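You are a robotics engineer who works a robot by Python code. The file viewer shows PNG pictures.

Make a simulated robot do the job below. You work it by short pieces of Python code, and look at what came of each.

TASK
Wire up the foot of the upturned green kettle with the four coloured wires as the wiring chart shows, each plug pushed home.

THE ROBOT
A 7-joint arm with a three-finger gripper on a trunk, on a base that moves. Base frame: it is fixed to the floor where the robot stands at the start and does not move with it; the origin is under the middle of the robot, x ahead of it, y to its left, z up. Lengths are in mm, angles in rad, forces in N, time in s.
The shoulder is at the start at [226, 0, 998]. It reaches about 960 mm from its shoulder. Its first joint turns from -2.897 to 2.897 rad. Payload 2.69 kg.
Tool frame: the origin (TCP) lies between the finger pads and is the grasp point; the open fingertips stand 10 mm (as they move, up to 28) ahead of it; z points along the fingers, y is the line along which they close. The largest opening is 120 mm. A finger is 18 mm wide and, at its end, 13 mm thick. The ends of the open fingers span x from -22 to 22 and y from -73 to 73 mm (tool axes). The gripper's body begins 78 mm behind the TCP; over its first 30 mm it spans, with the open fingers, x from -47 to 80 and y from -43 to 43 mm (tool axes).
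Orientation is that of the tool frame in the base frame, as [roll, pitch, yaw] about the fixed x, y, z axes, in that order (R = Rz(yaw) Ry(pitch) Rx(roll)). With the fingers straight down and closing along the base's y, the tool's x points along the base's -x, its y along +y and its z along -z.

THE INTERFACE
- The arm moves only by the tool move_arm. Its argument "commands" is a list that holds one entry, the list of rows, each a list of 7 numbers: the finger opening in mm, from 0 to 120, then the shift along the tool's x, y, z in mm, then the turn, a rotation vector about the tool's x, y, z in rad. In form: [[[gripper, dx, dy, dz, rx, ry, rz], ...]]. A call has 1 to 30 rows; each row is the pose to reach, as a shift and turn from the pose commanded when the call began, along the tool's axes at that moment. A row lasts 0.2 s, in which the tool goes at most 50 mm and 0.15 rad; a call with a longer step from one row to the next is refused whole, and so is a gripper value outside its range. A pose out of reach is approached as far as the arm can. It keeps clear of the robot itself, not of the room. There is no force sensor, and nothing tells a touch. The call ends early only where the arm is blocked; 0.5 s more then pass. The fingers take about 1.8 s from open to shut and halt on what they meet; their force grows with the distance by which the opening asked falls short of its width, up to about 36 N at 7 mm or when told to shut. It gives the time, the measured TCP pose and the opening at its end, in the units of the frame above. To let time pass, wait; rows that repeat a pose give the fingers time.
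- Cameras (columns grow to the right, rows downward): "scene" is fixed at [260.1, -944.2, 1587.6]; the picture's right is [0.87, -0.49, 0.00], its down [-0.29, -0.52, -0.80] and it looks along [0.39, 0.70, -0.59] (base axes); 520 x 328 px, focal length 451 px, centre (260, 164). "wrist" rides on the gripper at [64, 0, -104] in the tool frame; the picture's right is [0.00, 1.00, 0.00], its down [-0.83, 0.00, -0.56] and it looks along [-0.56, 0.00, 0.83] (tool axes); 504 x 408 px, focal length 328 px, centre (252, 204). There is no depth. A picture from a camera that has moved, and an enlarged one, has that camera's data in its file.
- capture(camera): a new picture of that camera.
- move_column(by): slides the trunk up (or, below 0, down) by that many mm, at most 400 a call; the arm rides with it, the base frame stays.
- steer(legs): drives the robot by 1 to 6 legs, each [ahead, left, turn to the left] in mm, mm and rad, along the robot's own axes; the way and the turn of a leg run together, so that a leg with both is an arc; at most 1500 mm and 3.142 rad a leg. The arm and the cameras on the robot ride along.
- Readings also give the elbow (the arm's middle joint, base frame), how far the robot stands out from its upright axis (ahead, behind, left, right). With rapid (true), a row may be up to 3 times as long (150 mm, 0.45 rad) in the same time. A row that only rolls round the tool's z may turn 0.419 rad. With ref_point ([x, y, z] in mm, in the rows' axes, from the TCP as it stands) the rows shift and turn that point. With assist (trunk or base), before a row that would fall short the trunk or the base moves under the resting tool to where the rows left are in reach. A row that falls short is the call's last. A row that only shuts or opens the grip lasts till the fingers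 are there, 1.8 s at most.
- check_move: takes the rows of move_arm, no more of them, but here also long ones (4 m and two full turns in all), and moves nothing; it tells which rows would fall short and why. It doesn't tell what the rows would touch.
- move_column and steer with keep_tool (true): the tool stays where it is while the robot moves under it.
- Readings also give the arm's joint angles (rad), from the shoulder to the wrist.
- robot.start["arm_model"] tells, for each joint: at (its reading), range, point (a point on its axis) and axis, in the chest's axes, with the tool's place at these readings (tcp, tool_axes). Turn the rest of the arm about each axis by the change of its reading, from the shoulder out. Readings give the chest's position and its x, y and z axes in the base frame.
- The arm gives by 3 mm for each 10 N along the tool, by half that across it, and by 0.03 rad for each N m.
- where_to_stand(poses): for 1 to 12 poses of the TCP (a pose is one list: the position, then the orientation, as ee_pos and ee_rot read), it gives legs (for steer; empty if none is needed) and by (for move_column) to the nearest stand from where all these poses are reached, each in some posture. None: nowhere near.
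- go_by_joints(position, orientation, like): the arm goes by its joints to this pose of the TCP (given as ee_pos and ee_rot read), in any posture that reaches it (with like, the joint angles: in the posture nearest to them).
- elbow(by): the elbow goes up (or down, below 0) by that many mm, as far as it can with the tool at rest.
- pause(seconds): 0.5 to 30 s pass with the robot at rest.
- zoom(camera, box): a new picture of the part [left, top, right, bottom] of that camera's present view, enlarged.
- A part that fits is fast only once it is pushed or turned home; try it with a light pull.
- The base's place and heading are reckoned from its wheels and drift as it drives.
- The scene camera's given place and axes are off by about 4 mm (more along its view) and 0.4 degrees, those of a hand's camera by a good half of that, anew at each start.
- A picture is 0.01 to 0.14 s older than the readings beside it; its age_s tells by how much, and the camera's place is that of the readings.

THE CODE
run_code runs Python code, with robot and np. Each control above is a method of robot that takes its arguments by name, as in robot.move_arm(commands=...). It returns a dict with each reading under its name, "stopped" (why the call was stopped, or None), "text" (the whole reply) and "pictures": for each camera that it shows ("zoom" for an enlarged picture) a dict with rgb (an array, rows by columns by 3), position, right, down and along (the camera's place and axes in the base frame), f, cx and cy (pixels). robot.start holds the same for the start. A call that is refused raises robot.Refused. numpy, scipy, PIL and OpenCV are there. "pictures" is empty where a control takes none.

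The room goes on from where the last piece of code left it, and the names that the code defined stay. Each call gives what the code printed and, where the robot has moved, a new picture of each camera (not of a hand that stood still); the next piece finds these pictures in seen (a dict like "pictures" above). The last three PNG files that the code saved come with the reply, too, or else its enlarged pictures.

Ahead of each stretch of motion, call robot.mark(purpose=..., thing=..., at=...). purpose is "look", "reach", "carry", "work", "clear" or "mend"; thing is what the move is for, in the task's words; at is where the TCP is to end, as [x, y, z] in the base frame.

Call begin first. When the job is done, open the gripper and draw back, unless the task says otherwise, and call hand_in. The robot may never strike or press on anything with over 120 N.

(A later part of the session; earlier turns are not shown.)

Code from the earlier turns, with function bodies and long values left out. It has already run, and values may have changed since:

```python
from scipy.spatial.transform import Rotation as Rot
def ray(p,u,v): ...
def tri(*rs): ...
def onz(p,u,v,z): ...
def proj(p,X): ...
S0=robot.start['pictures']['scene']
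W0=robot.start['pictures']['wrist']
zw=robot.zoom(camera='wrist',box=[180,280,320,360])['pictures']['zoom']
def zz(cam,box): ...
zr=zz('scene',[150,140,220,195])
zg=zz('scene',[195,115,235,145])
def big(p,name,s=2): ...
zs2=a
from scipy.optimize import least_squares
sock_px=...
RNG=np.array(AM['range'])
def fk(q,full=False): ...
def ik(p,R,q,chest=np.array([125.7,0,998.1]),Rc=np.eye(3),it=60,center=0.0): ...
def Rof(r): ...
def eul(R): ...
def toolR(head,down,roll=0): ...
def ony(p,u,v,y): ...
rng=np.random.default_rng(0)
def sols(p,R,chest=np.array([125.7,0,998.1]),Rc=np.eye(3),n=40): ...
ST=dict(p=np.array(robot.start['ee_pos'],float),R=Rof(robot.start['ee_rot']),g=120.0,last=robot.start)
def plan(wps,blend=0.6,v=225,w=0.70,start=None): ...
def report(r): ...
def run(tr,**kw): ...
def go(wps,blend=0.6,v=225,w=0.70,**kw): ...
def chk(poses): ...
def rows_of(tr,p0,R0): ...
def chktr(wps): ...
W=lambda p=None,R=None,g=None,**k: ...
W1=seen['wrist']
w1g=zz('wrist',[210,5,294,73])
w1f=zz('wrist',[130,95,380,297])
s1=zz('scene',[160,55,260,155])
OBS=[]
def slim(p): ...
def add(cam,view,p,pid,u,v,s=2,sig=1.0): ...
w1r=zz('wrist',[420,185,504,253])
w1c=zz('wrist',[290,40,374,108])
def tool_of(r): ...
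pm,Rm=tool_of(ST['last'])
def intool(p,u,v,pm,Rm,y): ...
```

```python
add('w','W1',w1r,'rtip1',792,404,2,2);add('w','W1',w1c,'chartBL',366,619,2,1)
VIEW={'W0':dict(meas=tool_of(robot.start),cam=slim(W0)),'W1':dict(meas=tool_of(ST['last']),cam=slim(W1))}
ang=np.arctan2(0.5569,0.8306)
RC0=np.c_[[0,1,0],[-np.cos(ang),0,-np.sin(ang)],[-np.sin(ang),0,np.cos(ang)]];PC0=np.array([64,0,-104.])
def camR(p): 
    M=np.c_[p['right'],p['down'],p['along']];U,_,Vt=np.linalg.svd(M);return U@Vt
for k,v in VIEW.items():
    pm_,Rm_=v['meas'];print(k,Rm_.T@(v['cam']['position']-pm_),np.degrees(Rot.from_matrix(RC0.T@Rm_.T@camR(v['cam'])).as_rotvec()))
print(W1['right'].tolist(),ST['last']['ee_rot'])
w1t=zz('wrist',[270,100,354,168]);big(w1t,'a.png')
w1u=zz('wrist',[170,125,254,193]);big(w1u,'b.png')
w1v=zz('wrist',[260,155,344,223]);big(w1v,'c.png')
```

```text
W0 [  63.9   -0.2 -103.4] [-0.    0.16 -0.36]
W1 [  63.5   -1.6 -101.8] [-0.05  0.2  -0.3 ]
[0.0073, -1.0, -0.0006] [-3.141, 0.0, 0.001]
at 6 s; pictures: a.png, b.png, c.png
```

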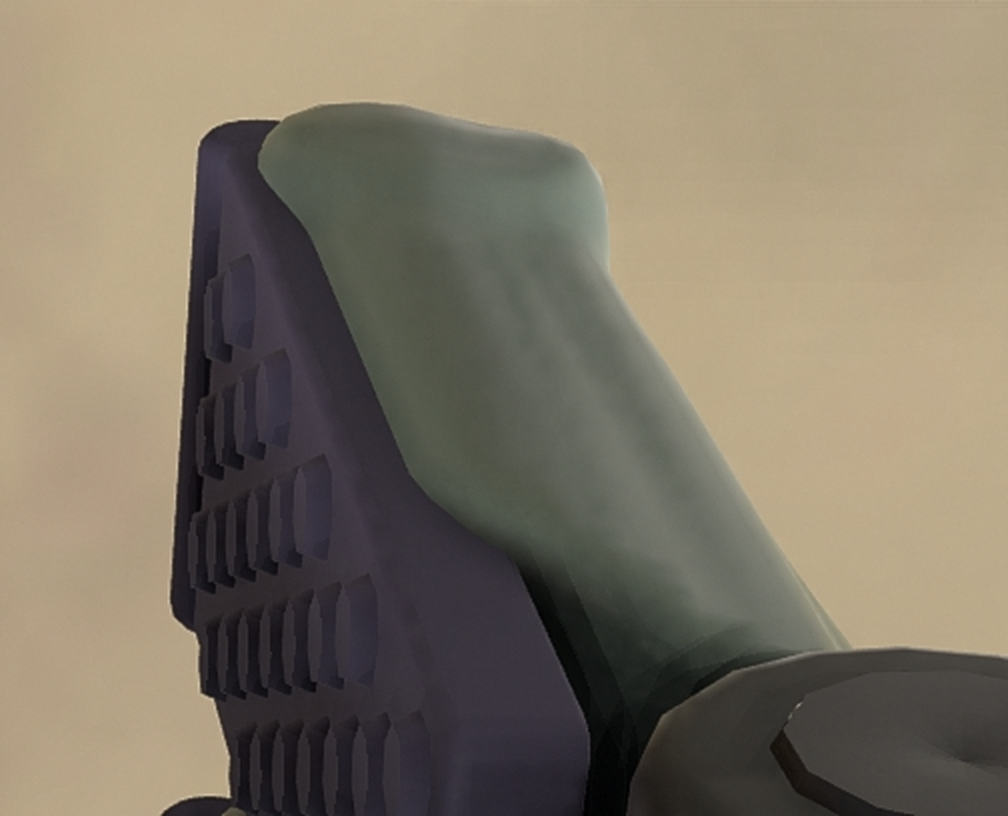

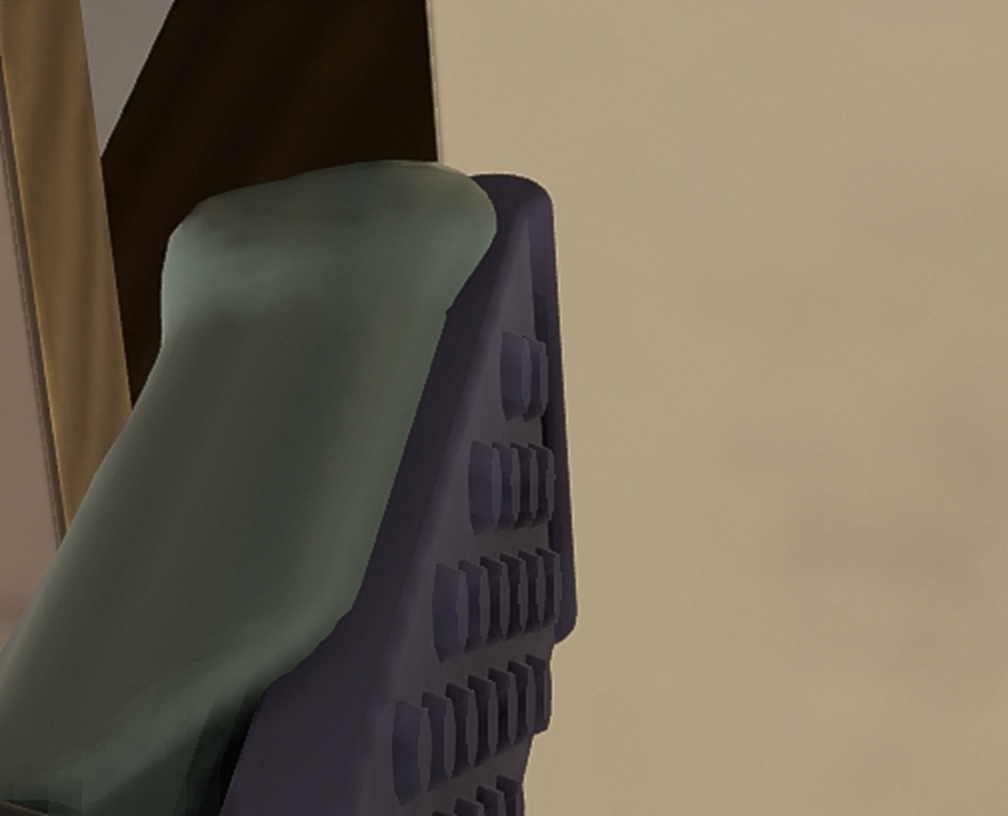

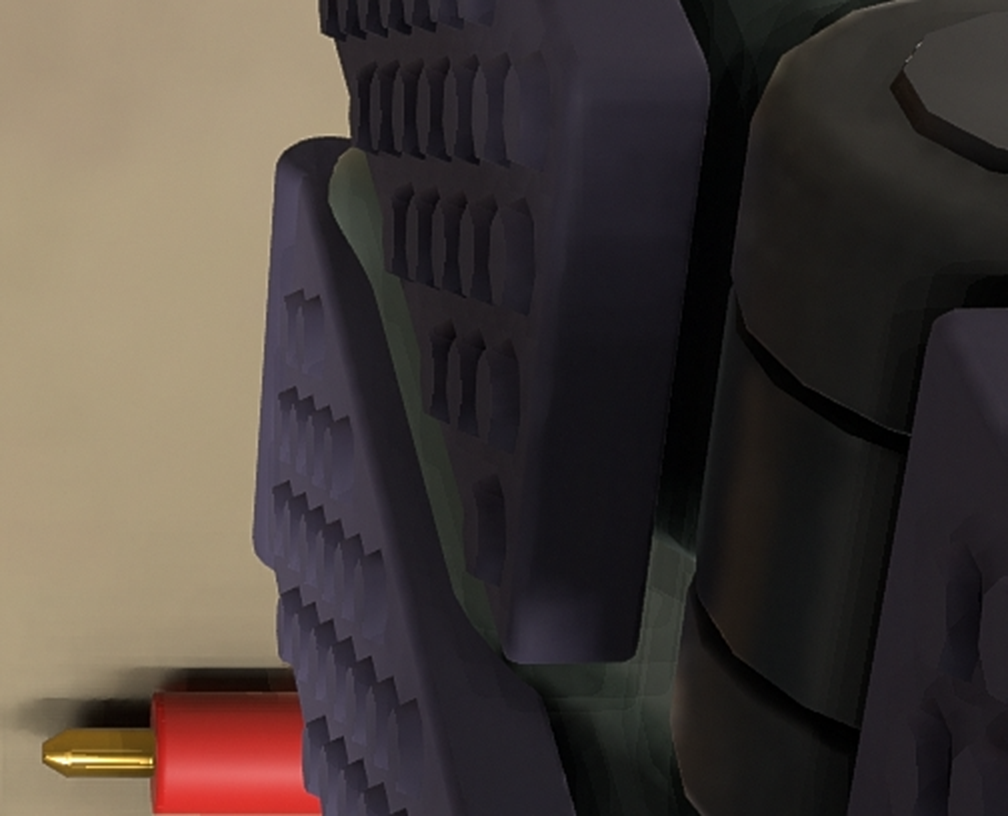

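```python
def norm_uv(p,u,v): return np.array([(u-p['cx'])/p['f'],(v-p['cy'])/p['f']])
FING=[(w1t,(200,127),(22,14.8)),(w1t,(172,622),(4,14.8)),(w1u,(553,182),(9,-14.8)),(w1u,(577,636),(-9,-14.8)),(w1v,(277,146),(-4,14.8)),(w1v,(253,563),(-22,14.8))]
FING=[(norm_uv(p,u/2,v/2),xy) for p,(u,v),xy in FING]
def pj(Rc,pc,X):
    r=Rc.T@(X-pc);return r[:2]/r[2]
def fres(x):
    Rc=RC0@Rot.from_rotvec(x[3:6]).as_matrix();pc=PC0+x[:3]
    e=[(pj(Rc,pc,np.array([xy[0]-np.sign(xy[0]-{22:13,4:13,9:0,-9:0,-4:-13,-22:-13}[xy[0]])*x[7],xy[1]*(1+x[8]),x[6]]))-n)*133/0.15 for n,xy in FING]
    return np.r_[np.concatenate(e),x[:3]/1.5,x[3:6]/0.004,(x[6]-27.5)/0.7,x[7]/0.5,x[8]/0.03]
f=least_squares(fres,[0,0,0,0,0,0,27.5,0,0]);print(f.x[:3],np.degrees(f.x[3:6]),f.x[6:],f.fun)
```

```text
[ 0.69  0.53 -0.32] [ 0.05  0.08 -0.07] [27.57 -0.22 -0.  ] [ 0.11 -0.79 -0.49  0.51 -0.5   0.23  0.54 -0.13  0.34  0.83  0.08 -0.66
  0.46  0.36 -0.21  0.2   0.34 -0.31  0.1  -0.43 -0.09]
at 6 s; pictures: none, as the robot has not moved
```

```python
RC=RC0@Rot.from_rotvec(f.x[3:6]).as_matrix();PC=PC0+f.x[:3]
SR0=camR(S0);SP0=np.array(S0['position'])
VIEW['W1']['cmd']=(ST['p'].copy(),ST['R'].copy());VIEW['W0']['cmd']=tool_of(robot.start)
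GROUPS={'sock':['G','E','one','two','L','N','A','B'],'plug':['gtip','rtip1','rtip2']}
def ba(verbose=True):
    pids=sorted({o[3] for o in OBS});vs=sorted({o[1] for o in OBS if o[0]=='w'})
    X0=[]
    for pid in pids:
        rs=[ray(o[2],o[4],o[5]) for o in OBS if o[3]==pid]
        X0.append(tri(*rs)[0] if len(rs)>1 else rs[0][0]+rs[0][1]*(1005.5-rs[0][0][2])/rs[0][1][2])
    gs=list(GROUPS)
    x0=np.r_[np.zeros(12+6*len(vs)),np.ravel(X0),[np.mean([X0[pids.index(p)][2] for p in GROUPS[g] if p in pids]) for g in gs]]
    def un(x):
        return x[:6],x[6:12],x[12:12+6*len(vs)].reshape(-1,6),x[12+6*len(vs):-len(gs)].reshape(-1,3),x[-len(gs):]
    def res(x):
        s,w,V,X,Z=un(x)
        SR=SR0@Rot.from_rotvec(s[3:]).as_matrix();SP=SP0+SR0@s[:3]
        Rc=RC@Rot.from_rotvec(w[3:]).as_matrix();pc=PC+w[:3]
        T={}
        e=[s[:3]/np.array([3,3,5]),s[3:]/0.005,w[:3]/np.array([0.6,0.4,0.8]),w[3:]/0.003]
        for v,d in zip(vs,V):
            pm_,Rm_=VIEW[v]['meas'];p_=pm_+d[:3];R_=Rot.from_rotvec(d[3:]).as_matrix()@Rm_
            T[v]=(R_@Rc,p_+R_@pc);e+=[d[:3]/1.0,d[3:]/0.0015]
            if 'cmd' in VIEW[v]: e.append((p_-VIEW[v]['cmd'][0])/1.0)
        for cam,v,p,pid,u,vv,sig in OBS:
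            Rr,pp=(SR,SP) if cam=='s' else T[v]
            e.append((pj(Rr,pp,X[pids.index(pid)])-norm_uv(p,u,vv))*p['f']/sig)
        for g,z in zip(gs,Z):
            e.append(np.array([X[pids.index(p)][2]-z for p in GROUPS[g] if p in pids])/0.3)
        return np.concatenate(e)
    r=least_squares(res,x0,x_scale='jac');s,w,V,X,Z=un(r.x)
    C=np.linalg.pinv(r.jac.T@r.jac);sd=np.sqrt(np.diag(C))
    global SR,SP,RCb,PCb,PTS,VP
    SR=SR0@Rot.from_rotvec(s[3:]).as_matrix();SP=SP0+SR0@s[:3];RCb=RC@Rot.from_rotvec(w[3:]).as_matrix();PCb=PC+w[:3]
    PTS=dict(zip(pids,X));VP={v:(VIEW[v]['meas'][0]+d[:3],Rot.from_rotvec(d[3:]).as_matrix()@VIEW[v]['meas'][1]) for v,d in zip(vs,V)}
    if verbose:
        print('cost',r.cost,'n',len(r.fun),'max',np.abs(r.fun).max());print('scene',s[:3],np.degrees(s[3:]),'wrist',w[:3],np.degrees(w[3:]))
        for v,d in zip(vs,V):print(v,d[:3],np.degrees(d[3:]))
        for p in pids:print(p,PTS[p])
        print(dict(zip(gs,Z)),sd[-len(gs):])
    return r
rb=ba()
def fixS(p):
    q=dict(p);q['position']=SP;q['right'],q['down'],q['along']=SR.T;return q
def fixW(p,pose):
    q=dict(p);q['position']=pose[0]+pose[1]@PCb;q['right'],q['down'],q['along']=(pose[1]@RCb).T;return q
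g=fixW(w1g,VP['W1']);zp=PTS['gtip'][2]
for n,uv in dict(tip=(497,741),faceL=(421,577),faceR=(586,585),shL=(433,198),shR=(606,203),nL=(470,97),nR=(577,101),pinL=(470,650),pinR=(533,650),cL=(501,40),cR=(551,40)).items(): print(n,onz(g,uv[0]/2,uv[1]/2,zp))
```

```text
cost 4.310644493263827 n 87 max 1.4371967008012445
scene [ 0.42  2.11 -1.78] [-0.41  0.2   0.18] wrist [-0.18 -0.02 -0.09] [-0.09  0.03  0.01]
W0 [0.14 0.02 0.02] [ 0.   -0.01  0.01]
W1 [0.84 0.32 0.11] [-0.01  0.01 -0.01]
A [ 554.76 -393.17 1000.32]
B [ 554.65 -434.9  1000.4 ]
E [ 635.07 -414.54 1000.44]
G [ 638.53 -368.11 1000.44]
L [ 591.81 -439.38 1000.47]
N [ 591.68 -389.17 1000.44]
c [ 606.08 -414.31  999.8 ]
chartBL [695.13 126.7  803.57]
gtip [712.52 179.49 802.09]
one [ 620.73 -469.   1000.44]
rtip1 [573.81 -49.38 802.02]
rtip2 [574.88 167.82 802.1 ]
two [ 591.55 -468.96 1000.56]
{'sock': np.float64(1000.4384390110007), 'plug': np.float64(802.0696530554212)} [2.55 2.08]
tip [712.53 179.48 802.09]
faceL [721.79 184.07 802.09]
faceR [721.38 174.14 802.09]
shL [741.79 183.2  802.09]
shR [741.56 173.28 802.09]
nL [746.8  181.07 802.09]
nR [746.62 175.01 802.09]
pinL [717.72 181.13 802.09]
pinR [717.73 177.3  802.09]
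cL [749.58 179.32 802.09]
cR [749.59 176.51 802.09]
at 6 s; pictures: none, as the robot has not moved
```

```python
def Rx(a): return Rot.from_euler('x',a,degrees=True).as_matrix()
def Ry(a): return Rot.from_euler('y',a,degrees=True).as_matrix()
def Rz(a): return Rot.from_euler('z',a,degrees=True).as_matrix()
Rg=Rz(-2.5)@Rx(-3)@toolR(0,90);print(Rg)
sh=np.array([741.7,178.25,802.1])
pg=sh-Rg@np.array([-3,0,24.0]);print(pg)
r=go([W(pg-Rg[:,2]*40,Rg,26),W(pg-Rg[:,2]*15,v=100)],blend=0.4)
def snap(name):
    r=ST['last'];VIEW[name]=dict(meas=tool_of(r),cmd=(ST['p'].copy(),ST['R'].copy()))
snap('W2')
w2=zz('wrist',[192,125,312,222]);big(w2,'a.png')
```

```text
[[ 1.   -0.04 -0.  ]
 [-0.04 -1.   -0.05]
 [ 0.    0.05 -1.  ]]
[744.75 179.37 826.07]
rows 6
t 7.5 pos [742.4 181.4 840.7] err [-2.39  1.24 -0.35] rot err(deg) [ 0.04 -0.   -0.02] grip 26.7 stopped None
   q [-1.152, 1.695, 1.499, 1.574, 1.398, 1.623, -0.393] elbow [402.2, 309.0, 1048.6] chest [126.1, -0.7, 999.0]
at 7 s; pictures: scene, wrist, a.png
```

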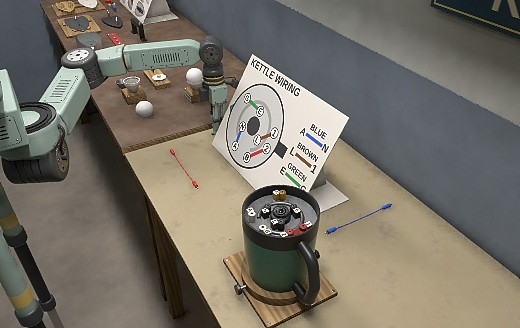

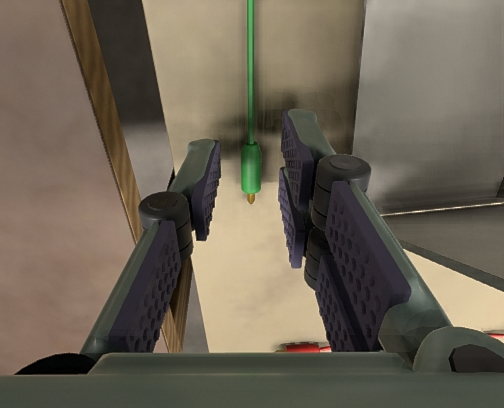

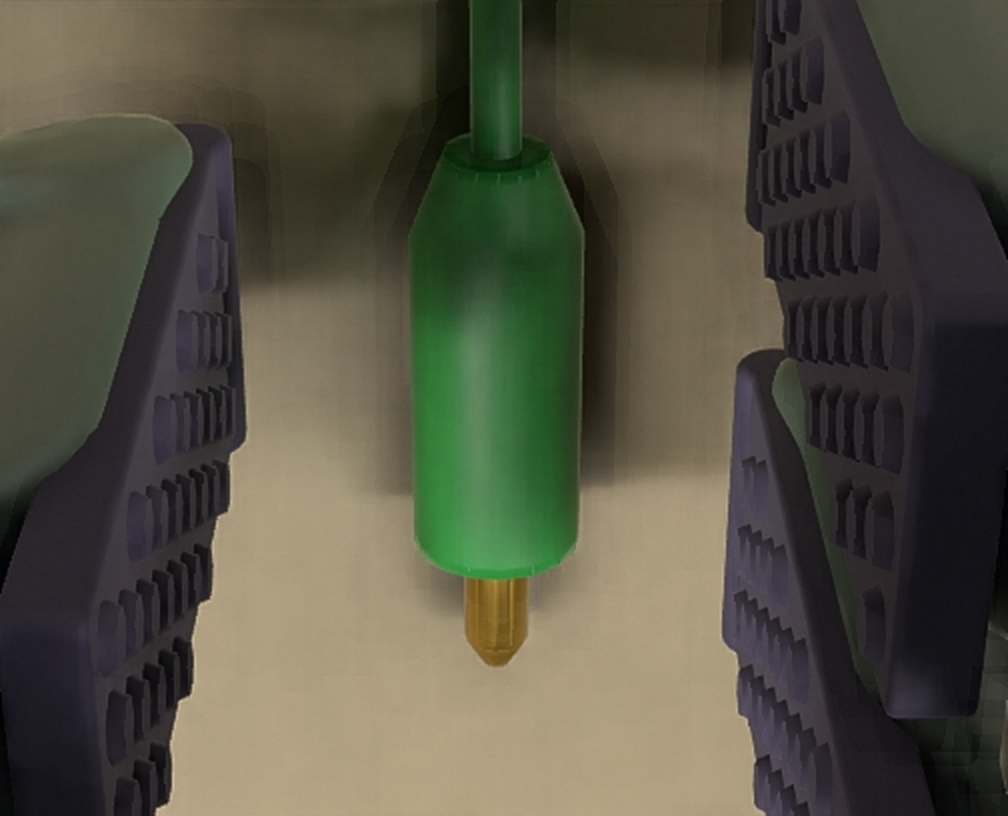

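```python
add('w','W2',w2,'gtip',497,662,2,1.5)
add('w','W2',w2,'gsh',497.5,235,2,2.5);add('w','W1',w1g,'gsh',519.5,200,2,2.5)
add('w','W2',w2,'gneck',497,157,2,1.5);add('w','W1',w1g,'gneck',524,99,2,1.5)
GROUPS['plug']+=['gsh']
rb=ba()
p_,R_=VP['W2']
for k in('gtip','gsh','gneck'):print(k,R_.T@(PTS[k]-p_))
def camT(p):
    q=dict(p);q['position']=PCb;q['right'],q['down'],q['along']=RCb.T;return q
def edges(p,row,x0,x1,fn):
    im=p['rgb'].astype(float)[row-2:row+3,x0:x1].mean(0);s=fn(im);th=(s.max()+np.median(np.r_[s[:3],s[-3:]]))/2
    return s
# width by green-ness
def gwidth(p,row,x0,x1):
    im=p['rgb'].astype(float)[row-3:row+4,x0:x1].mean(0);s=(im[:,1]-im[:,0])/(im[:,1]+im[:,0])
    th=0.17;i=np.where(s>th)[0];a,b=i[0],i[-1]
    l=a-(s[a]-th)/(s[a]-s[a-1]);r=b+(s[b]-th)/(s[b]-s[b+1]);return l+x0+.5,r+x0+.5
for p,row,pose in[(w1g,200,VP['W1']),(w2,190,VP['W2'])]:
    l,r=gwidth(p,row,190,320);q=fixW(p,pose);a=onz(q,l,row+.5,PTS['gsh'][2]);b=onz(q,r,row+.5,PTS['gsh'][2]);print(l,r,np.linalg.norm(a-b),(a+b)/2)
```

```text
cost 6.309891921728368 n 107 max 1.4041544954027088
scene [ 0.37  2.03 -1.52] [-0.4   0.19  0.18] wrist [-0.18 -0.01 -0.08] [-0.12  0.03  0.  ]
W0 [0.14 0.03 0.03] [ 0.   -0.01  0.01]
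W1 [0.68 0.45 0.14] [-0.    0.01 -0.01]
W2 [ 1.35 -0.76  0.13] [-0. -0. -0.]
A [ 554.56 -393.13 1000.72]
B [ 554.46 -434.83 1000.79]
E [ 634.82 -414.47 1000.83]
G [ 638.29 -368.06 1000.83]
L [ 591.6  -439.3  1000.87]
N [ 591.46 -389.12 1000.84]
c [ 605.85 -414.25 1000.21]
chartBL [694.91 126.89 803.89]
gneck [746.5  178.18 803.39]
gsh [741.39 178.36 802.41]
gtip [712.28 179.63 802.41]
one [ 620.5  -468.9  1000.83]
rtip1 [573.7  -49.09 802.33]
rtip2 [574.72 167.94 802.43]
two [ 591.34 -468.86 1000.96]
{'sock': np.float64(1000.8347932318895), 'plug': np.float64(802.3957157304795)} [2.39 1.58]
gtip [-31.4    0.41  38.49]
gsh [-2.26  0.39 38.49]
gneck [ 2.85  0.4  37.51]
213.51972972972973 296.86949943810106 9.78875668959055 [731.07 178.86 802.41]
206.60685702768075 287.55367647058824 9.472351503352682 [732.06 178.93 802.41]
at 7 s; pictures: none, as the robot has not moved
```

```python
p1=ST['p']+ST['R']@np.array([0.8,0.4,15.2])
tr=plan([W(p1,g=18,v=40)],blend=0.3);tr+=[(p1,ST['R'],6.5)]*3
r=run(tr)
snap('W3')
w3=zz('wrist',[192,145,312,242]);big(w3,'a.png')
```

```text
t 9.8 pos [744.8 179.9 829.2] err [-0.73  0.97  3.31] rot err(deg) [ 0.21 -0.18  0.15] grip 9.6 stopped None
   q [-1.148, 1.679, 1.518, 1.58, 1.417, 1.602, -0.396] elbow [406.7, 311.1, 1042.2] chest [125.8, -0.7, 999.1]
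at 10 s; pictures: scene, wrist, a.png
```

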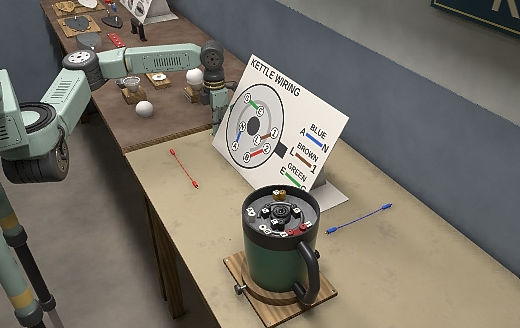

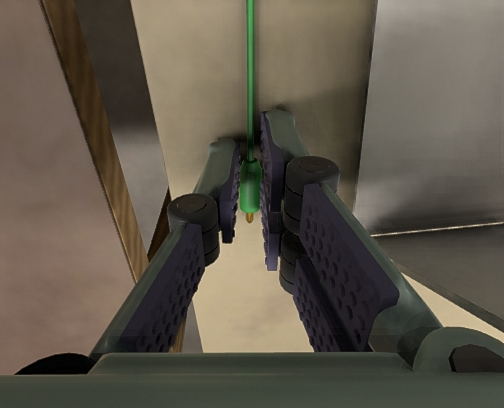

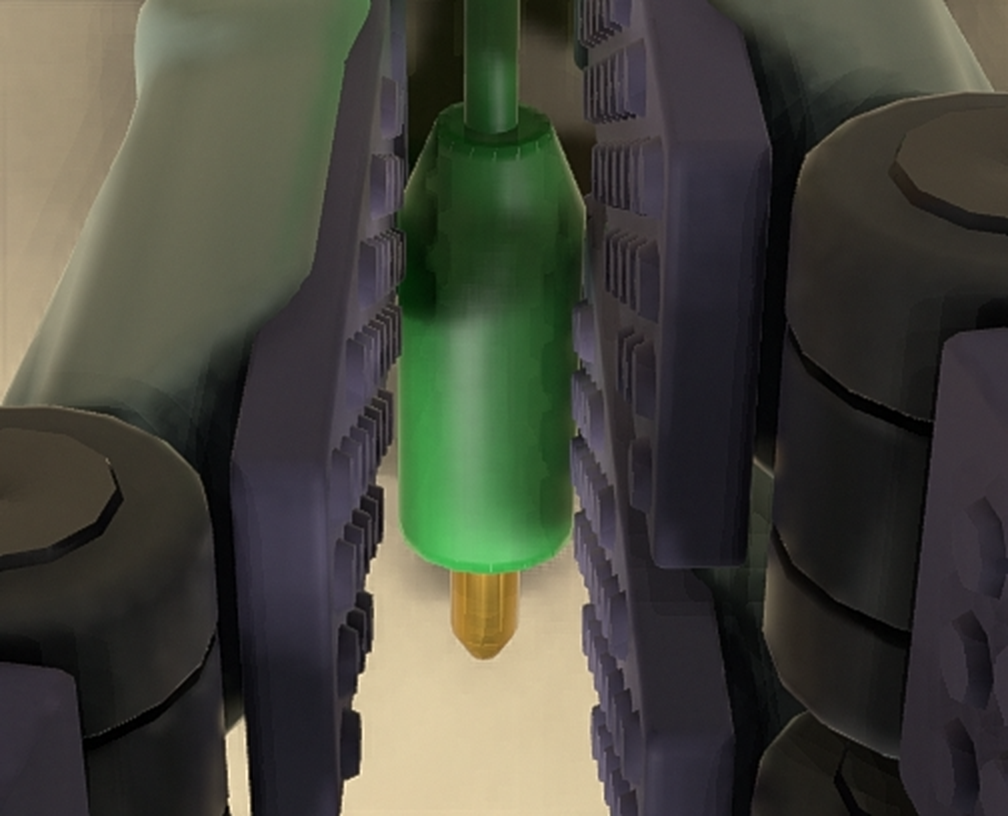

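```python
q=camT(w3)
for z in (22,23,24):
    print(z,[onz(q,u/2,v/2,z) for u,v in [(492,207),(485,525),(484,655),(495,130)]],np.linalg.norm(onz(q,398/2,450/2,z)-onz(q,575/2,450/2,z)))
```

```text
22 [array([-2.48,  0.15, 22.  ]), array([-22.4 ,  -0.24,  22.  ]), array([-31.46,  -0.32,  22.  ]), array([ 1.92,  0.31, 22.  ])] 9.670406931419521
23 [array([-3.01,  0.15, 23.  ]), array([-23.08,  -0.25,  23.  ]), array([-32.22,  -0.32,  23.  ]), array([ 1.42,  0.3 , 23.  ])] 9.746909780905263
24 [array([-3.54,  0.15, 24.  ]), array([-23.77,  -0.26,  24.  ]), array([-32.98,  -0.33,  24.  ]), array([ 0.93,  0.3 , 24.  ])] 9.823412630391003
at 10 s; pictures: none, as the robot has not moved
```

```python
def family(p,R,q0,chest=np.array([125.7,0,998.1]),Rc=np.eye(3)):
    out=[]
    seeds=[]
    for i in range(150):
        qi=RNG[:,0]+rng.random(7)*(RNG[:,1]-RNG[:,0]);qi[:4]=np.array(q0[:4])+rng.normal(0,0.5,4);qi[5]=abs(qi[5])*np.sign(q0[5])
        q,e=ik(p,R,np.clip(qi,RNG[:,0],RNG[:,1]),chest,Rc,it=40)
        if e<1e-3 and q[2]*q0[2]>0 and q[5]*q0[5]>0 and q[1]>0: out.append((Rc@fk(q,True)[2][3]+chest,q))
    out.sort(key=lambda t:t[0][2]);last=-1e9
    for e,q in out:
        if e[2]-last>45: print('   elbow',e,q);last=e[2]
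qn=ST['last']['joint angles']
for h in(-35,-55,-70,-90):
    R=toolR(h,8);p=PTS['G']-R@np.array([-22.7,0,22.4]);print(h);family(p,R,[-0.6,1.6,1.3,2.3,1,1,0])
```

```text
-35
   elbow [572.12 104.19 998.06] [-0.39  1.55  1.35  2.45  2.83  1.49 -1.4 ]
   elbow [ 565.93  112.21 1048.24] [-0.42  1.69  1.4   2.45  2.79  1.44 -1.54]
   elbow [ 553.93  114.73 1097.91] [-0.44  1.84  1.45  2.45  2.76  1.39 -1.68]
   elbow [ 530.69  109.89 1158.62] [-0.45  2.03  1.51  2.45  2.73  1.31 -1.86]
-55
   elbow [458.29 -32.85 723.  ] [ 0.07  0.62  0.5   2.42  2.64  1.44 -0.17]
   elbow [504.55  64.19 776.79] [-0.32  0.85  0.93  2.42  2.58  1.26 -0.48]
   elbow [523.42 114.7  827.61] [-0.47  1.03  1.09  2.42  2.57  1.15 -0.68]
   elbow [532.17 146.75 874.01] [-0.54  1.18  1.19  2.42  2.58  1.06 -0.83]
   elbow [535.6  171.85 925.38] [-0.6   1.34  1.27  2.42  2.6   0.97 -1.  ]
   elbow [533.83 188.3  976.64] [-0.64  1.49  1.33  2.42  2.65  0.89 -1.17]
   elbow [ 525.22  198.3  1040.81] [-0.68  1.67  1.4   2.42  2.72  0.81 -1.39]
   elbow [ 514.81  198.49 1086.86] [-0.7   1.81  1.45  2.42  2.8   0.76 -1.57]
-70
   elbow [450.61 -55.6  720.29] [0.22 0.6  0.18 2.3  2.27 1.47 0.12]
   elbow [494.58  76.18 768.4 ] [-0.37  0.81  0.83  2.3   2.15  1.13 -0.15]
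   elbow [510.34 142.2  826.  ] [-0.56  1.02  1.06  2.31  2.12  0.91 -0.31]
   elbow [515.96 182.97 883.51] [-0.66  1.21  1.19  2.31  2.13  0.73 -0.46]
   elbow [515.85 206.51 934.62] [-0.71  1.37  1.28  2.31  2.18  0.6  -0.6 ]
   elbow [512.49 219.82 981.11] [-0.75  1.5   1.35  2.31  2.25  0.48 -0.77]
   elbow [ 496.11  225.58 1080.9 ] [-0.8   1.79  1.48  2.31  2.7   0.29 -1.39]
   elbow [ 475.35  208.86 1155.94] [-0.81  2.03  1.58  2.31 -2.86  0.27 -2.24]
-90
   elbow [478.37 -43.47 742.9 ] [0.15 0.69 0.14 2.05 1.83 1.52 0.36]
   elbow [511.28 105.02 802.46] [-0.44  0.93  0.86  2.05  1.55  1.03  0.31]
   elbow [518.08 155.8  852.85] [-0.58  1.11  1.06  2.05  1.4   0.82  0.33]
   elbow [519.5  195.65 918.95] [-0.68  1.32  1.24  2.05  1.19  0.6   0.43]
   elbow [517.09 211.98 966.21] [-0.72  1.46  1.33  2.05  0.98  0.47  0.56]
   elbow [ 512.43  220.06 1013.01] [-0.75  1.6   1.42  2.05  0.69  0.37  0.79]
   elbow [ 505.19  220.43 1062.54] [-0.77  1.74  1.51  2.05  0.21  0.3   1.2 ]
   elbow [ 496.38  213.19 1108.29] [-0.77  1.88  1.59  2.05 -0.32  0.31  1.67]
   elbow [ 482.61  193.42 1163.77] [-0.75  2.06  1.71  2.05 -0.83  0.41  2.1 ]
at 10 s; pictures: none, as the robot has not moved
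```

```python
robot.mark(purpose='carry',thing='green wire to socket G',at=[624,-351,1030])
wp=[W(ST['p']+[0,1,30],v=100),W([660,182,1040],toolR(0,85)),W([560,40,1110],toolR(-25,50)),W([565,-215,1120],toolR(-50,10))]
chktr(wp)
r=go(wp,v=200,w=0.6)
snap('W4')
s4=zz('scene',[150,50,330,200]);big(s4,'a.png')
```

```text
18 would fall short: row 17, 18 (row 17: joint 4 at its end (1 is at the shoulder); short by 21.0 mm and 0.07 rad; the last pose is in reach with the trunk moved by -50.0 mm; with assist the robot looks for a place from which the rows are in reach)
rows 23
t 14.4 pos [ 564.7 -148.7 1119.7] err [-0.3 66.3 -0.3] rot err(deg) [6.77 8.71 6.27] grip 9.6 stopped None
   q [-1.29, 1.682, 0.721, 2.566, 1.574, 0.963, -0.86] elbow [346.4, 335.7, 1067.3] chest [126.1, 0.6, 999.7]
!! t: 14.4
ee_pos: [564.7, -148.7, 1119.7]
ee_rot: [3.058, -1.205, -0.682]
gripper_width: 9.6
joint angles: [-1.29, 1.682, 0.721, 2.566, 1.574, 0.963, -0.86]
elbow: [346.4, 335.7, 1067.3]
out of reach, approached as far as the arm can: row 20 (row 20: joint 4 at its end (1 is at the shoulder); short by 13.0 mm and 0.035 rad)
joints allow a turn about the tool's z of: [3.84, -2.094]
trunk travel left (down, up): [-575.0, 38.0]
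robot x, y, heading: [2.4, -1.0, -0.001]
stands out: [597.0, 306.0, 399.0, 306.0]
chest position: [126.1, 0.6, 999.7]
chest axes: [[1.0, 0.0, 0.0], [0.0, 1.0, 0.0], [0.0, 0.0, 1.0]]
at 15 s; pictures: scene, wrist, a.png
```

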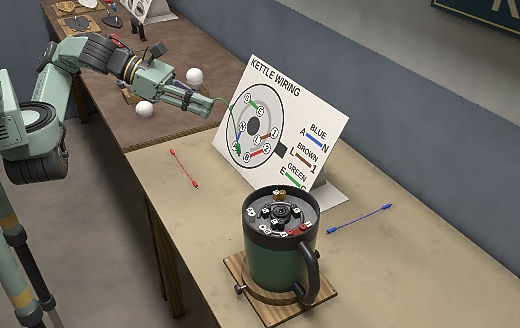

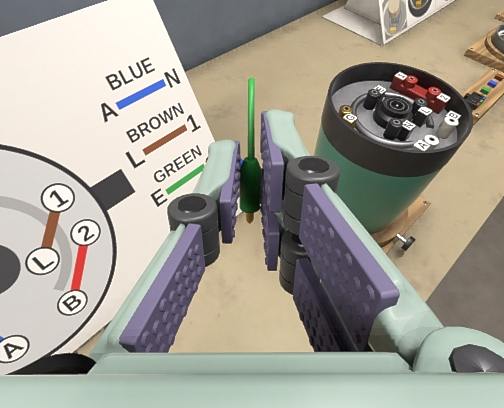

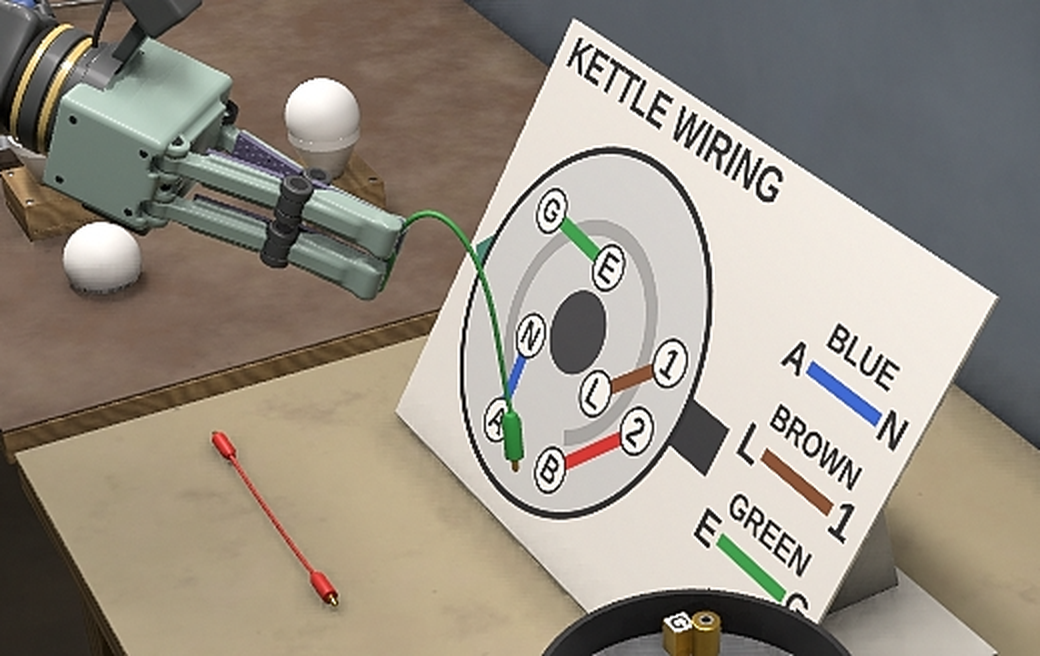

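```python
def resync():
    ST['p'],ST['R']=tool_of(ST['last'])
resync()
pm,Rm=tool_of(ST['last']);print(np.degrees(np.arcsin(-Rm[2,2])),np.degrees(np.arctan2(Rm[1,2],Rm[0,2])))
q=fixS(s4)
for n,uv in dict(top=(425,213),m1=(470,245),m2=(495,320),neck=(511,412),face=(515,457),tip=(516,470)).items():
    X=intool(q,uv[0]/2,uv[1]/2,pm,Rm,0);Xw=pm+Rm@X;print(n,X,Xw,Xw-(pm+Rm@[-2.7,0,22.4]))
w4=zz('wrist',[160,0,504,280]);big(w4,'a.png')
w4k=zz('wrist',[320,50,480,180]);big(w4k,'b.png')
w4p=zz('wrist',[192,145,312,242]);big(w4p,'c.png')
```

```text
20.881972545433598 -44.20280635655892
top [26.22  0.   34.  ] [ 594.76 -176.76 1132.07] [ 15.8  -14.08  22.87]
m1 [20.8   0.   59.59] [ 610.39 -192.21 1117.88] [ 31.43 -29.52   8.69]
m2 [-12.21   0.    84.4 ] [ 617.84 -200.93 1078.21] [ 38.89 -38.25 -30.98]
neck [-58.64   0.   109.6 ] [ 621.83 -206.88 1025.87] [ 42.88 -44.19 -83.32]
face [-83.42   0.   120.7 ] [ 622.38 -208.51  998.77] [  43.42  -45.83 -110.42]
tip [-90.77   0.   123.89] [ 622.48 -208.94  990.77] [  43.52  -46.26 -118.42]
at 16 s; pictures: a.png, b.png, c.png
```

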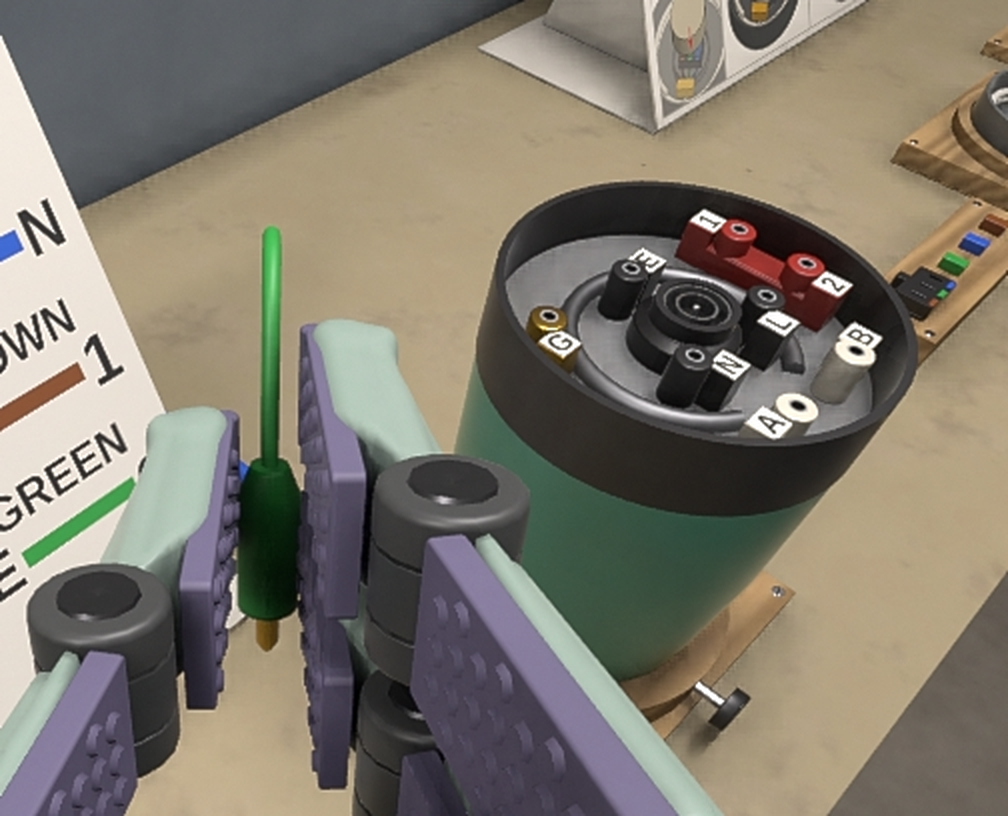

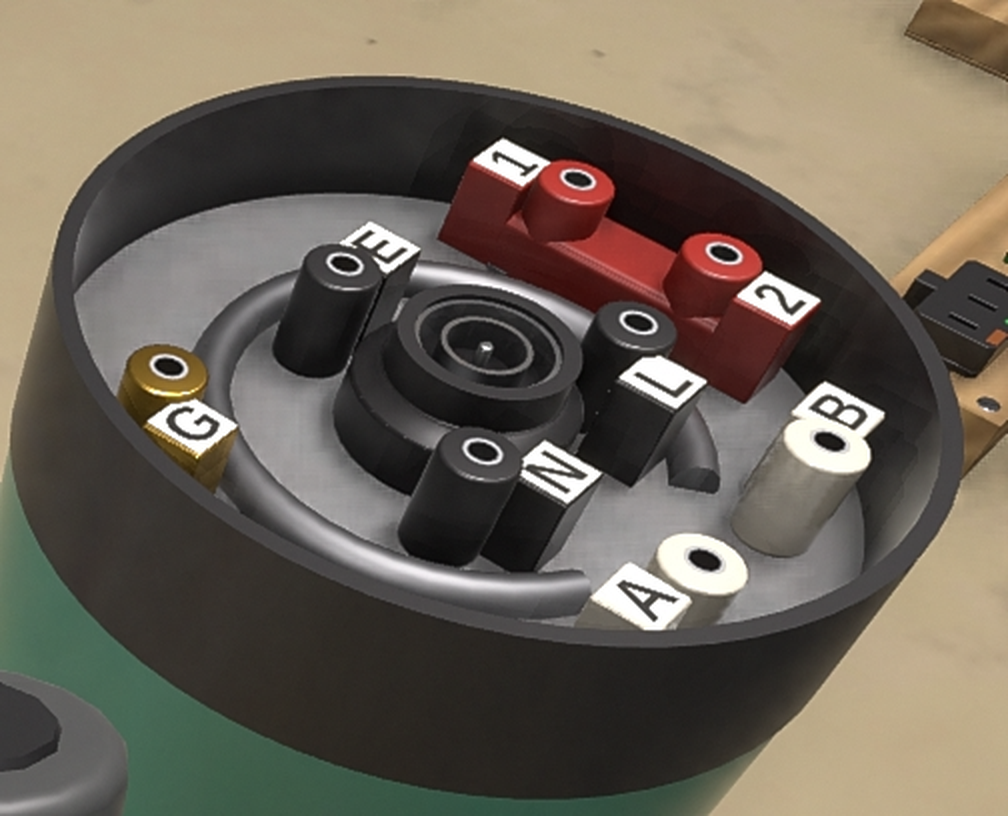

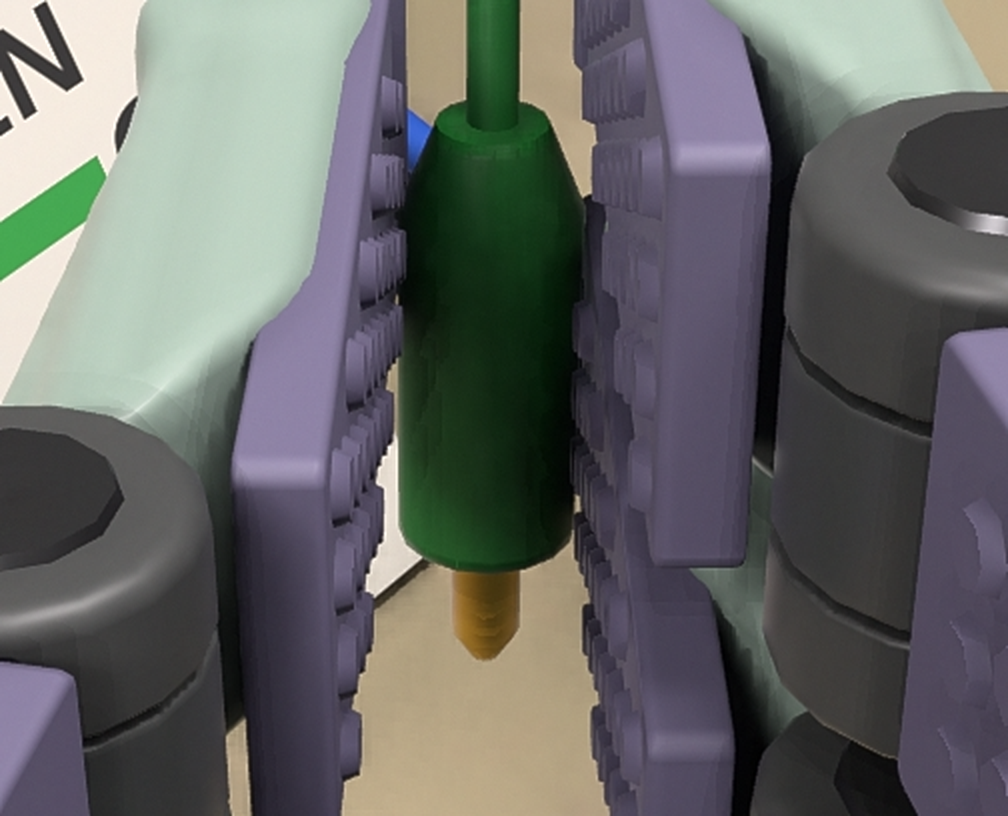

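```python
VIEW['W4']=dict(meas=tool_of(ST['last']))
for k,uv in dict(G=(169,366.5),E=(345,263.5),one=(577.5,179),two=(723,253),L=(639,321.5),N=(481,451),A=(705,559.5),B=(830,443.5)).items(): add('w','W4',w4k,k,*uv,2,0.7)
rb=ba()
for ch in([25.7,0,999],[125.7,0,879]):
  for nm,pt,h in(('G',PTS['G'],-45),('Gpre',PTS['G']+[-30,60,40],-45)):
    R=toolR(h,0);p=pt-R@np.array([-22.7,0,22.4]);print(ch,nm,h);family(p,R,[-0.6,1.6,1.3,2.3,1,1,0],np.array(ch))
```

```text
cost 9.31143060281331 n 129 max 1.424545269310575
scene [ 1.25  2.09 -3.12] [-0.39  0.2   0.11] wrist [-0.19  0.05 -0.17] [-0.02  0.2  -0.  ]
W0 [ 0.24  0.09 -0.07] [ 0.01 -0.01  0.03]
W1 [0.67 0.53 0.16] [-0.    0.01 -0.01]
W2 [ 1.42 -0.87  0.11] [-0. -0. -0.]
W4 [-0.39  0.04  0.16] [-0.03 -0.01 -0.02]
A [ 556.51 -391.86  998.57]
B [ 556.46 -433.58  998.42]
E [ 637.39 -412.93  998.41]
G [ 640.88 -366.28  998.45]
L [ 593.94 -438.03  998.5 ]
N [ 593.92 -387.53  998.49]
c [ 608.27 -412.8   997.84]
chartBL [695.44 126.2  804.13]
gneck [746.92 177.55 803.71]
gsh [741.79 177.73 802.62]
gtip [712.73 178.94 802.61]
one [ 623.17 -467.6   998.37]
rtip1 [574.38 -50.13 802.53]
rtip2 [575.38 167.04 802.62]
two [ 593.83 -467.64  998.46]
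{'sock': np.float64(998.4588138575156), 'plug': np.float64(802.5952397525076)} [1.06 1.24]
[25.7, 0, 999] G -45
   elbow [337.12 -46.88 709.24] [ 0.16  0.55  0.39  2.23  2.82  1.13 -0.07]
   elbow [387.95  50.57 755.02] [-0.3   0.77  0.93  2.23  2.83  1.02 -0.45]
   elbow [412.5  100.71 802.88] [-0.44  0.95  1.13  2.23  2.86  0.96 -0.69]
[25.7, 0, 999] Gpre -45
   elbow [333.12 -83.41 714.61] [0.38 0.57 0.01 2.38 2.74 1.39 0.07]
   elbow [388.28  74.86 761.71] [-0.37  0.79  0.82  2.38  2.67  1.17 -0.41]
   elbow [403.3  136.41 811.41] [-0.55  0.97  1.03  2.38  2.68  1.07 -0.64]
   elbow [409.51 175.87 859.77] [-0.65  1.13  1.15  2.38  2.7   0.99 -0.83]
   elbow [410.5  209.13 921.47] [-0.73  1.32  1.26  2.38  2.76  0.9  -1.06]
   elbow [407.44 224.69 967.43] [-0.77  1.46  1.32  2.38  2.81  0.85 -1.23]
[125.7, 0, 879] G -45
   elbow [531.06 -52.2  692.21] [ 0.11  0.94  0.54  2.39  2.84  1.55 -0.44]
   elbow [558.46  18.06 738.29] [-0.13  1.1   0.77  2.39  2.75  1.46 -0.68]
   elbow [568.64  67.71 785.9 ] [-0.27  1.25  0.9   2.39  2.7   1.38 -0.87]
   elbow [568.9  104.99 833.75] [-0.38  1.39  1.    2.39  2.67  1.3  -1.03]
   elbow [556.98 143.32 902.9 ] [-0.5   1.59  1.1   2.39  2.65  1.19 -1.25]
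   elbow [536.89 164.25 962.9 ] [-0.58  1.77  1.16  2.39  2.65  1.1  -1.43]
   elbow [ 507.97  174.28 1023.25] [-0.65  1.95  1.22  2.39  2.67  1.01 -1.63]
   elbow [ 478.78  173.74 1070.38] [-0.71  2.1   1.26  2.39  2.7   0.94 -1.81]
[125.7, 0, 879] Gpre -45
   elbow [ 518.93 -128.94  710.94] [ 0.4   0.99  0.12  2.48  2.81  1.85 -0.2 ]
   elbow [568.66  41.62 771.73] [-0.18  1.19  0.59  2.48  2.54  1.6  -0.7 ]
   elbow [565.55 109.86 821.65] [-0.38  1.34  0.74  2.48  2.47  1.46 -0.89]
   elbow [548.2  163.86 877.75] [-0.54  1.5   0.84  2.48  2.42  1.31 -1.07]
   elbow [520.19 202.42 935.2 ] [-0.68  1.67  0.91  2.48  2.4   1.17 -1.24]
   elbow [491.46 223.09 981.27] [-0.78  1.8   0.95  2.48  2.41  1.05 -1.38]
   elbow [ 456.71  235.06 1028.13] [-0.88  1.94  0.98  2.48  2.43  0.94 -1.53]
   elbow [ 408.85  236.52 1082.41] [-1.01  2.12  0.99  2.48  2.5   0.81 -1.75]
at 16 s; pictures: none, as the robot has not moved
```

```python
def ok(wps):
    tr=plan(wps,blend=0.3);k=int(np.ceil(len(tr)/30));tr2=tr[::-1][::k][::-1]
    r=robot.check_move(commands=[rows_of(tr2,ST['p'],ST['R'])]);print(len(tr2),r['text']);return 'every row is in reach' in r['text']
def at(X,R,pt): return np.array(X,float)-R@np.array(pt,float)
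TIP=np.array([-31.6,-0.3,22.3])
r=robot.move_column(by=-100);ST['last']=r;resync();report(r)
G=PTS['G'].copy()
R1=toolR(-45,17,-28);R2=toolR(-45,5,-12);R3=toolR(-45,0.5,-4)
wp=[W(at([600,-255,1030],R1,TIP),R1),W(at(G+[-8,25,30],R2,TIP),R2,v=120),W(at(G+[0,0,10],R3,TIP),R3,v=60,w=0.3)]
if ok(wp):
    r=go(wp,v=150,w=0.5);snap('W5')
    s5=zz('scene',[225,150,325,230]);big(s5,'a.png')
    w5=zz('wrist',[192,165,312,262]);big(w5,'b.png')
```

```text
t 17.3 pos [ 564.2 -149.  1020.6] err [0. 0. 0.] rot err(deg) [0. 0. 0.] grip 9.6 stopped None
   q [-1.286, 1.681, 0.719, 2.564, 1.574, 0.965, -0.86] elbow [348.5, 333.6, 966.4] chest [126.0, -0.2, 900.0]
12 every row is in reach
rows 15
t 20.8 pos [ 626.9 -348.6 1039.8] err [ 0.24  0.76 -0.39] rot err(deg) [-0.09  0.25  0.14] grip 9.6 stopped None
   q [-0.613, 1.838, 1.176, 2.388, 2.625, 1.063, -1.567] elbow [524.2, 172.3, 1007.1] chest [126.1, 0.4, 894.7]
at 22 s; pictures: scene, wrist, a.png, b.png
```

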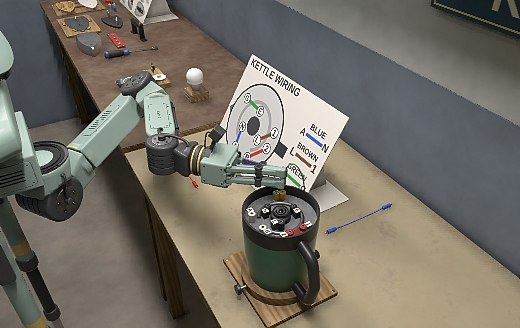

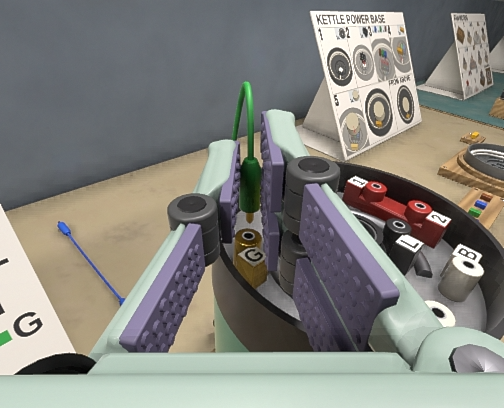

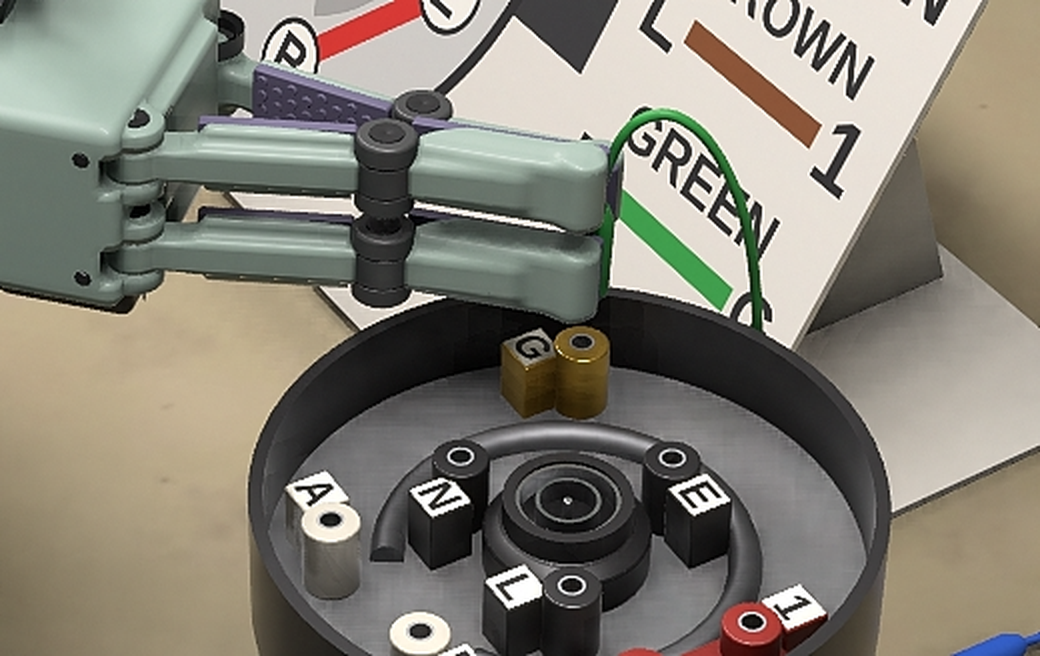

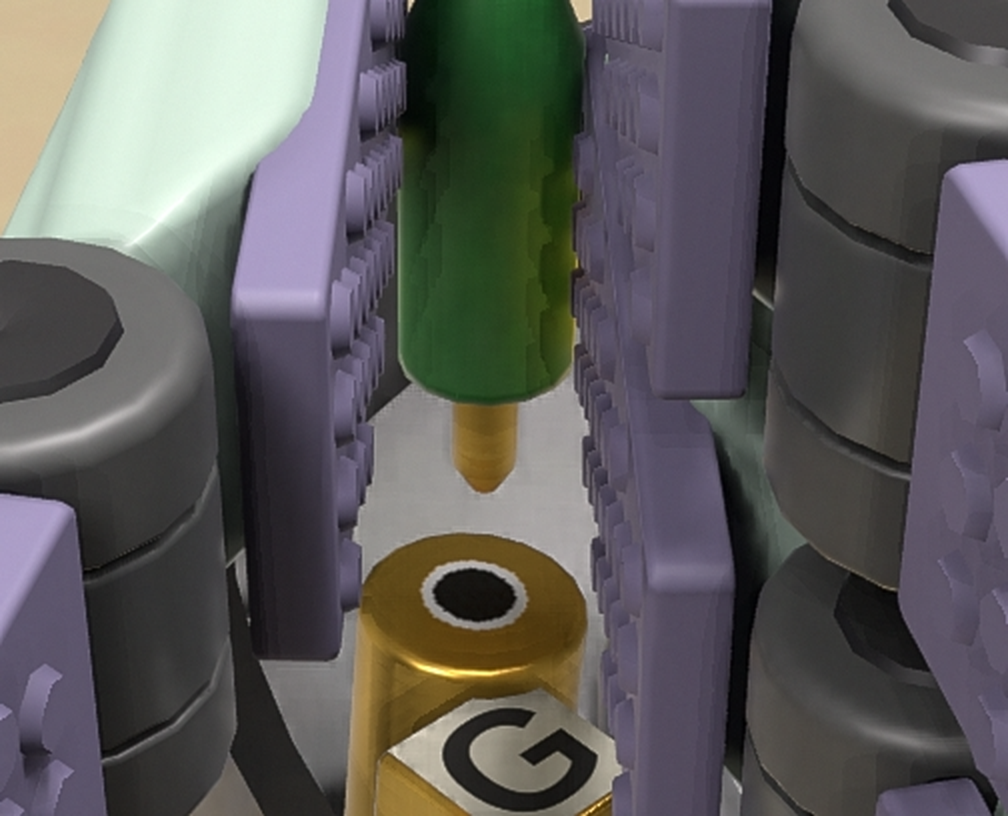

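```python
s5b=zz('scene',[262,152,312,202]);big(s5b,'a.png')
w5b=zz('wrist',[350,170,500,330]);big(w5b,'b.png')
w5c=zz('wrist',[200,70,300,170]);big(w5c,'c.png')
```

```text
at 22 s; pictures: a.png, b.png, c.png
```

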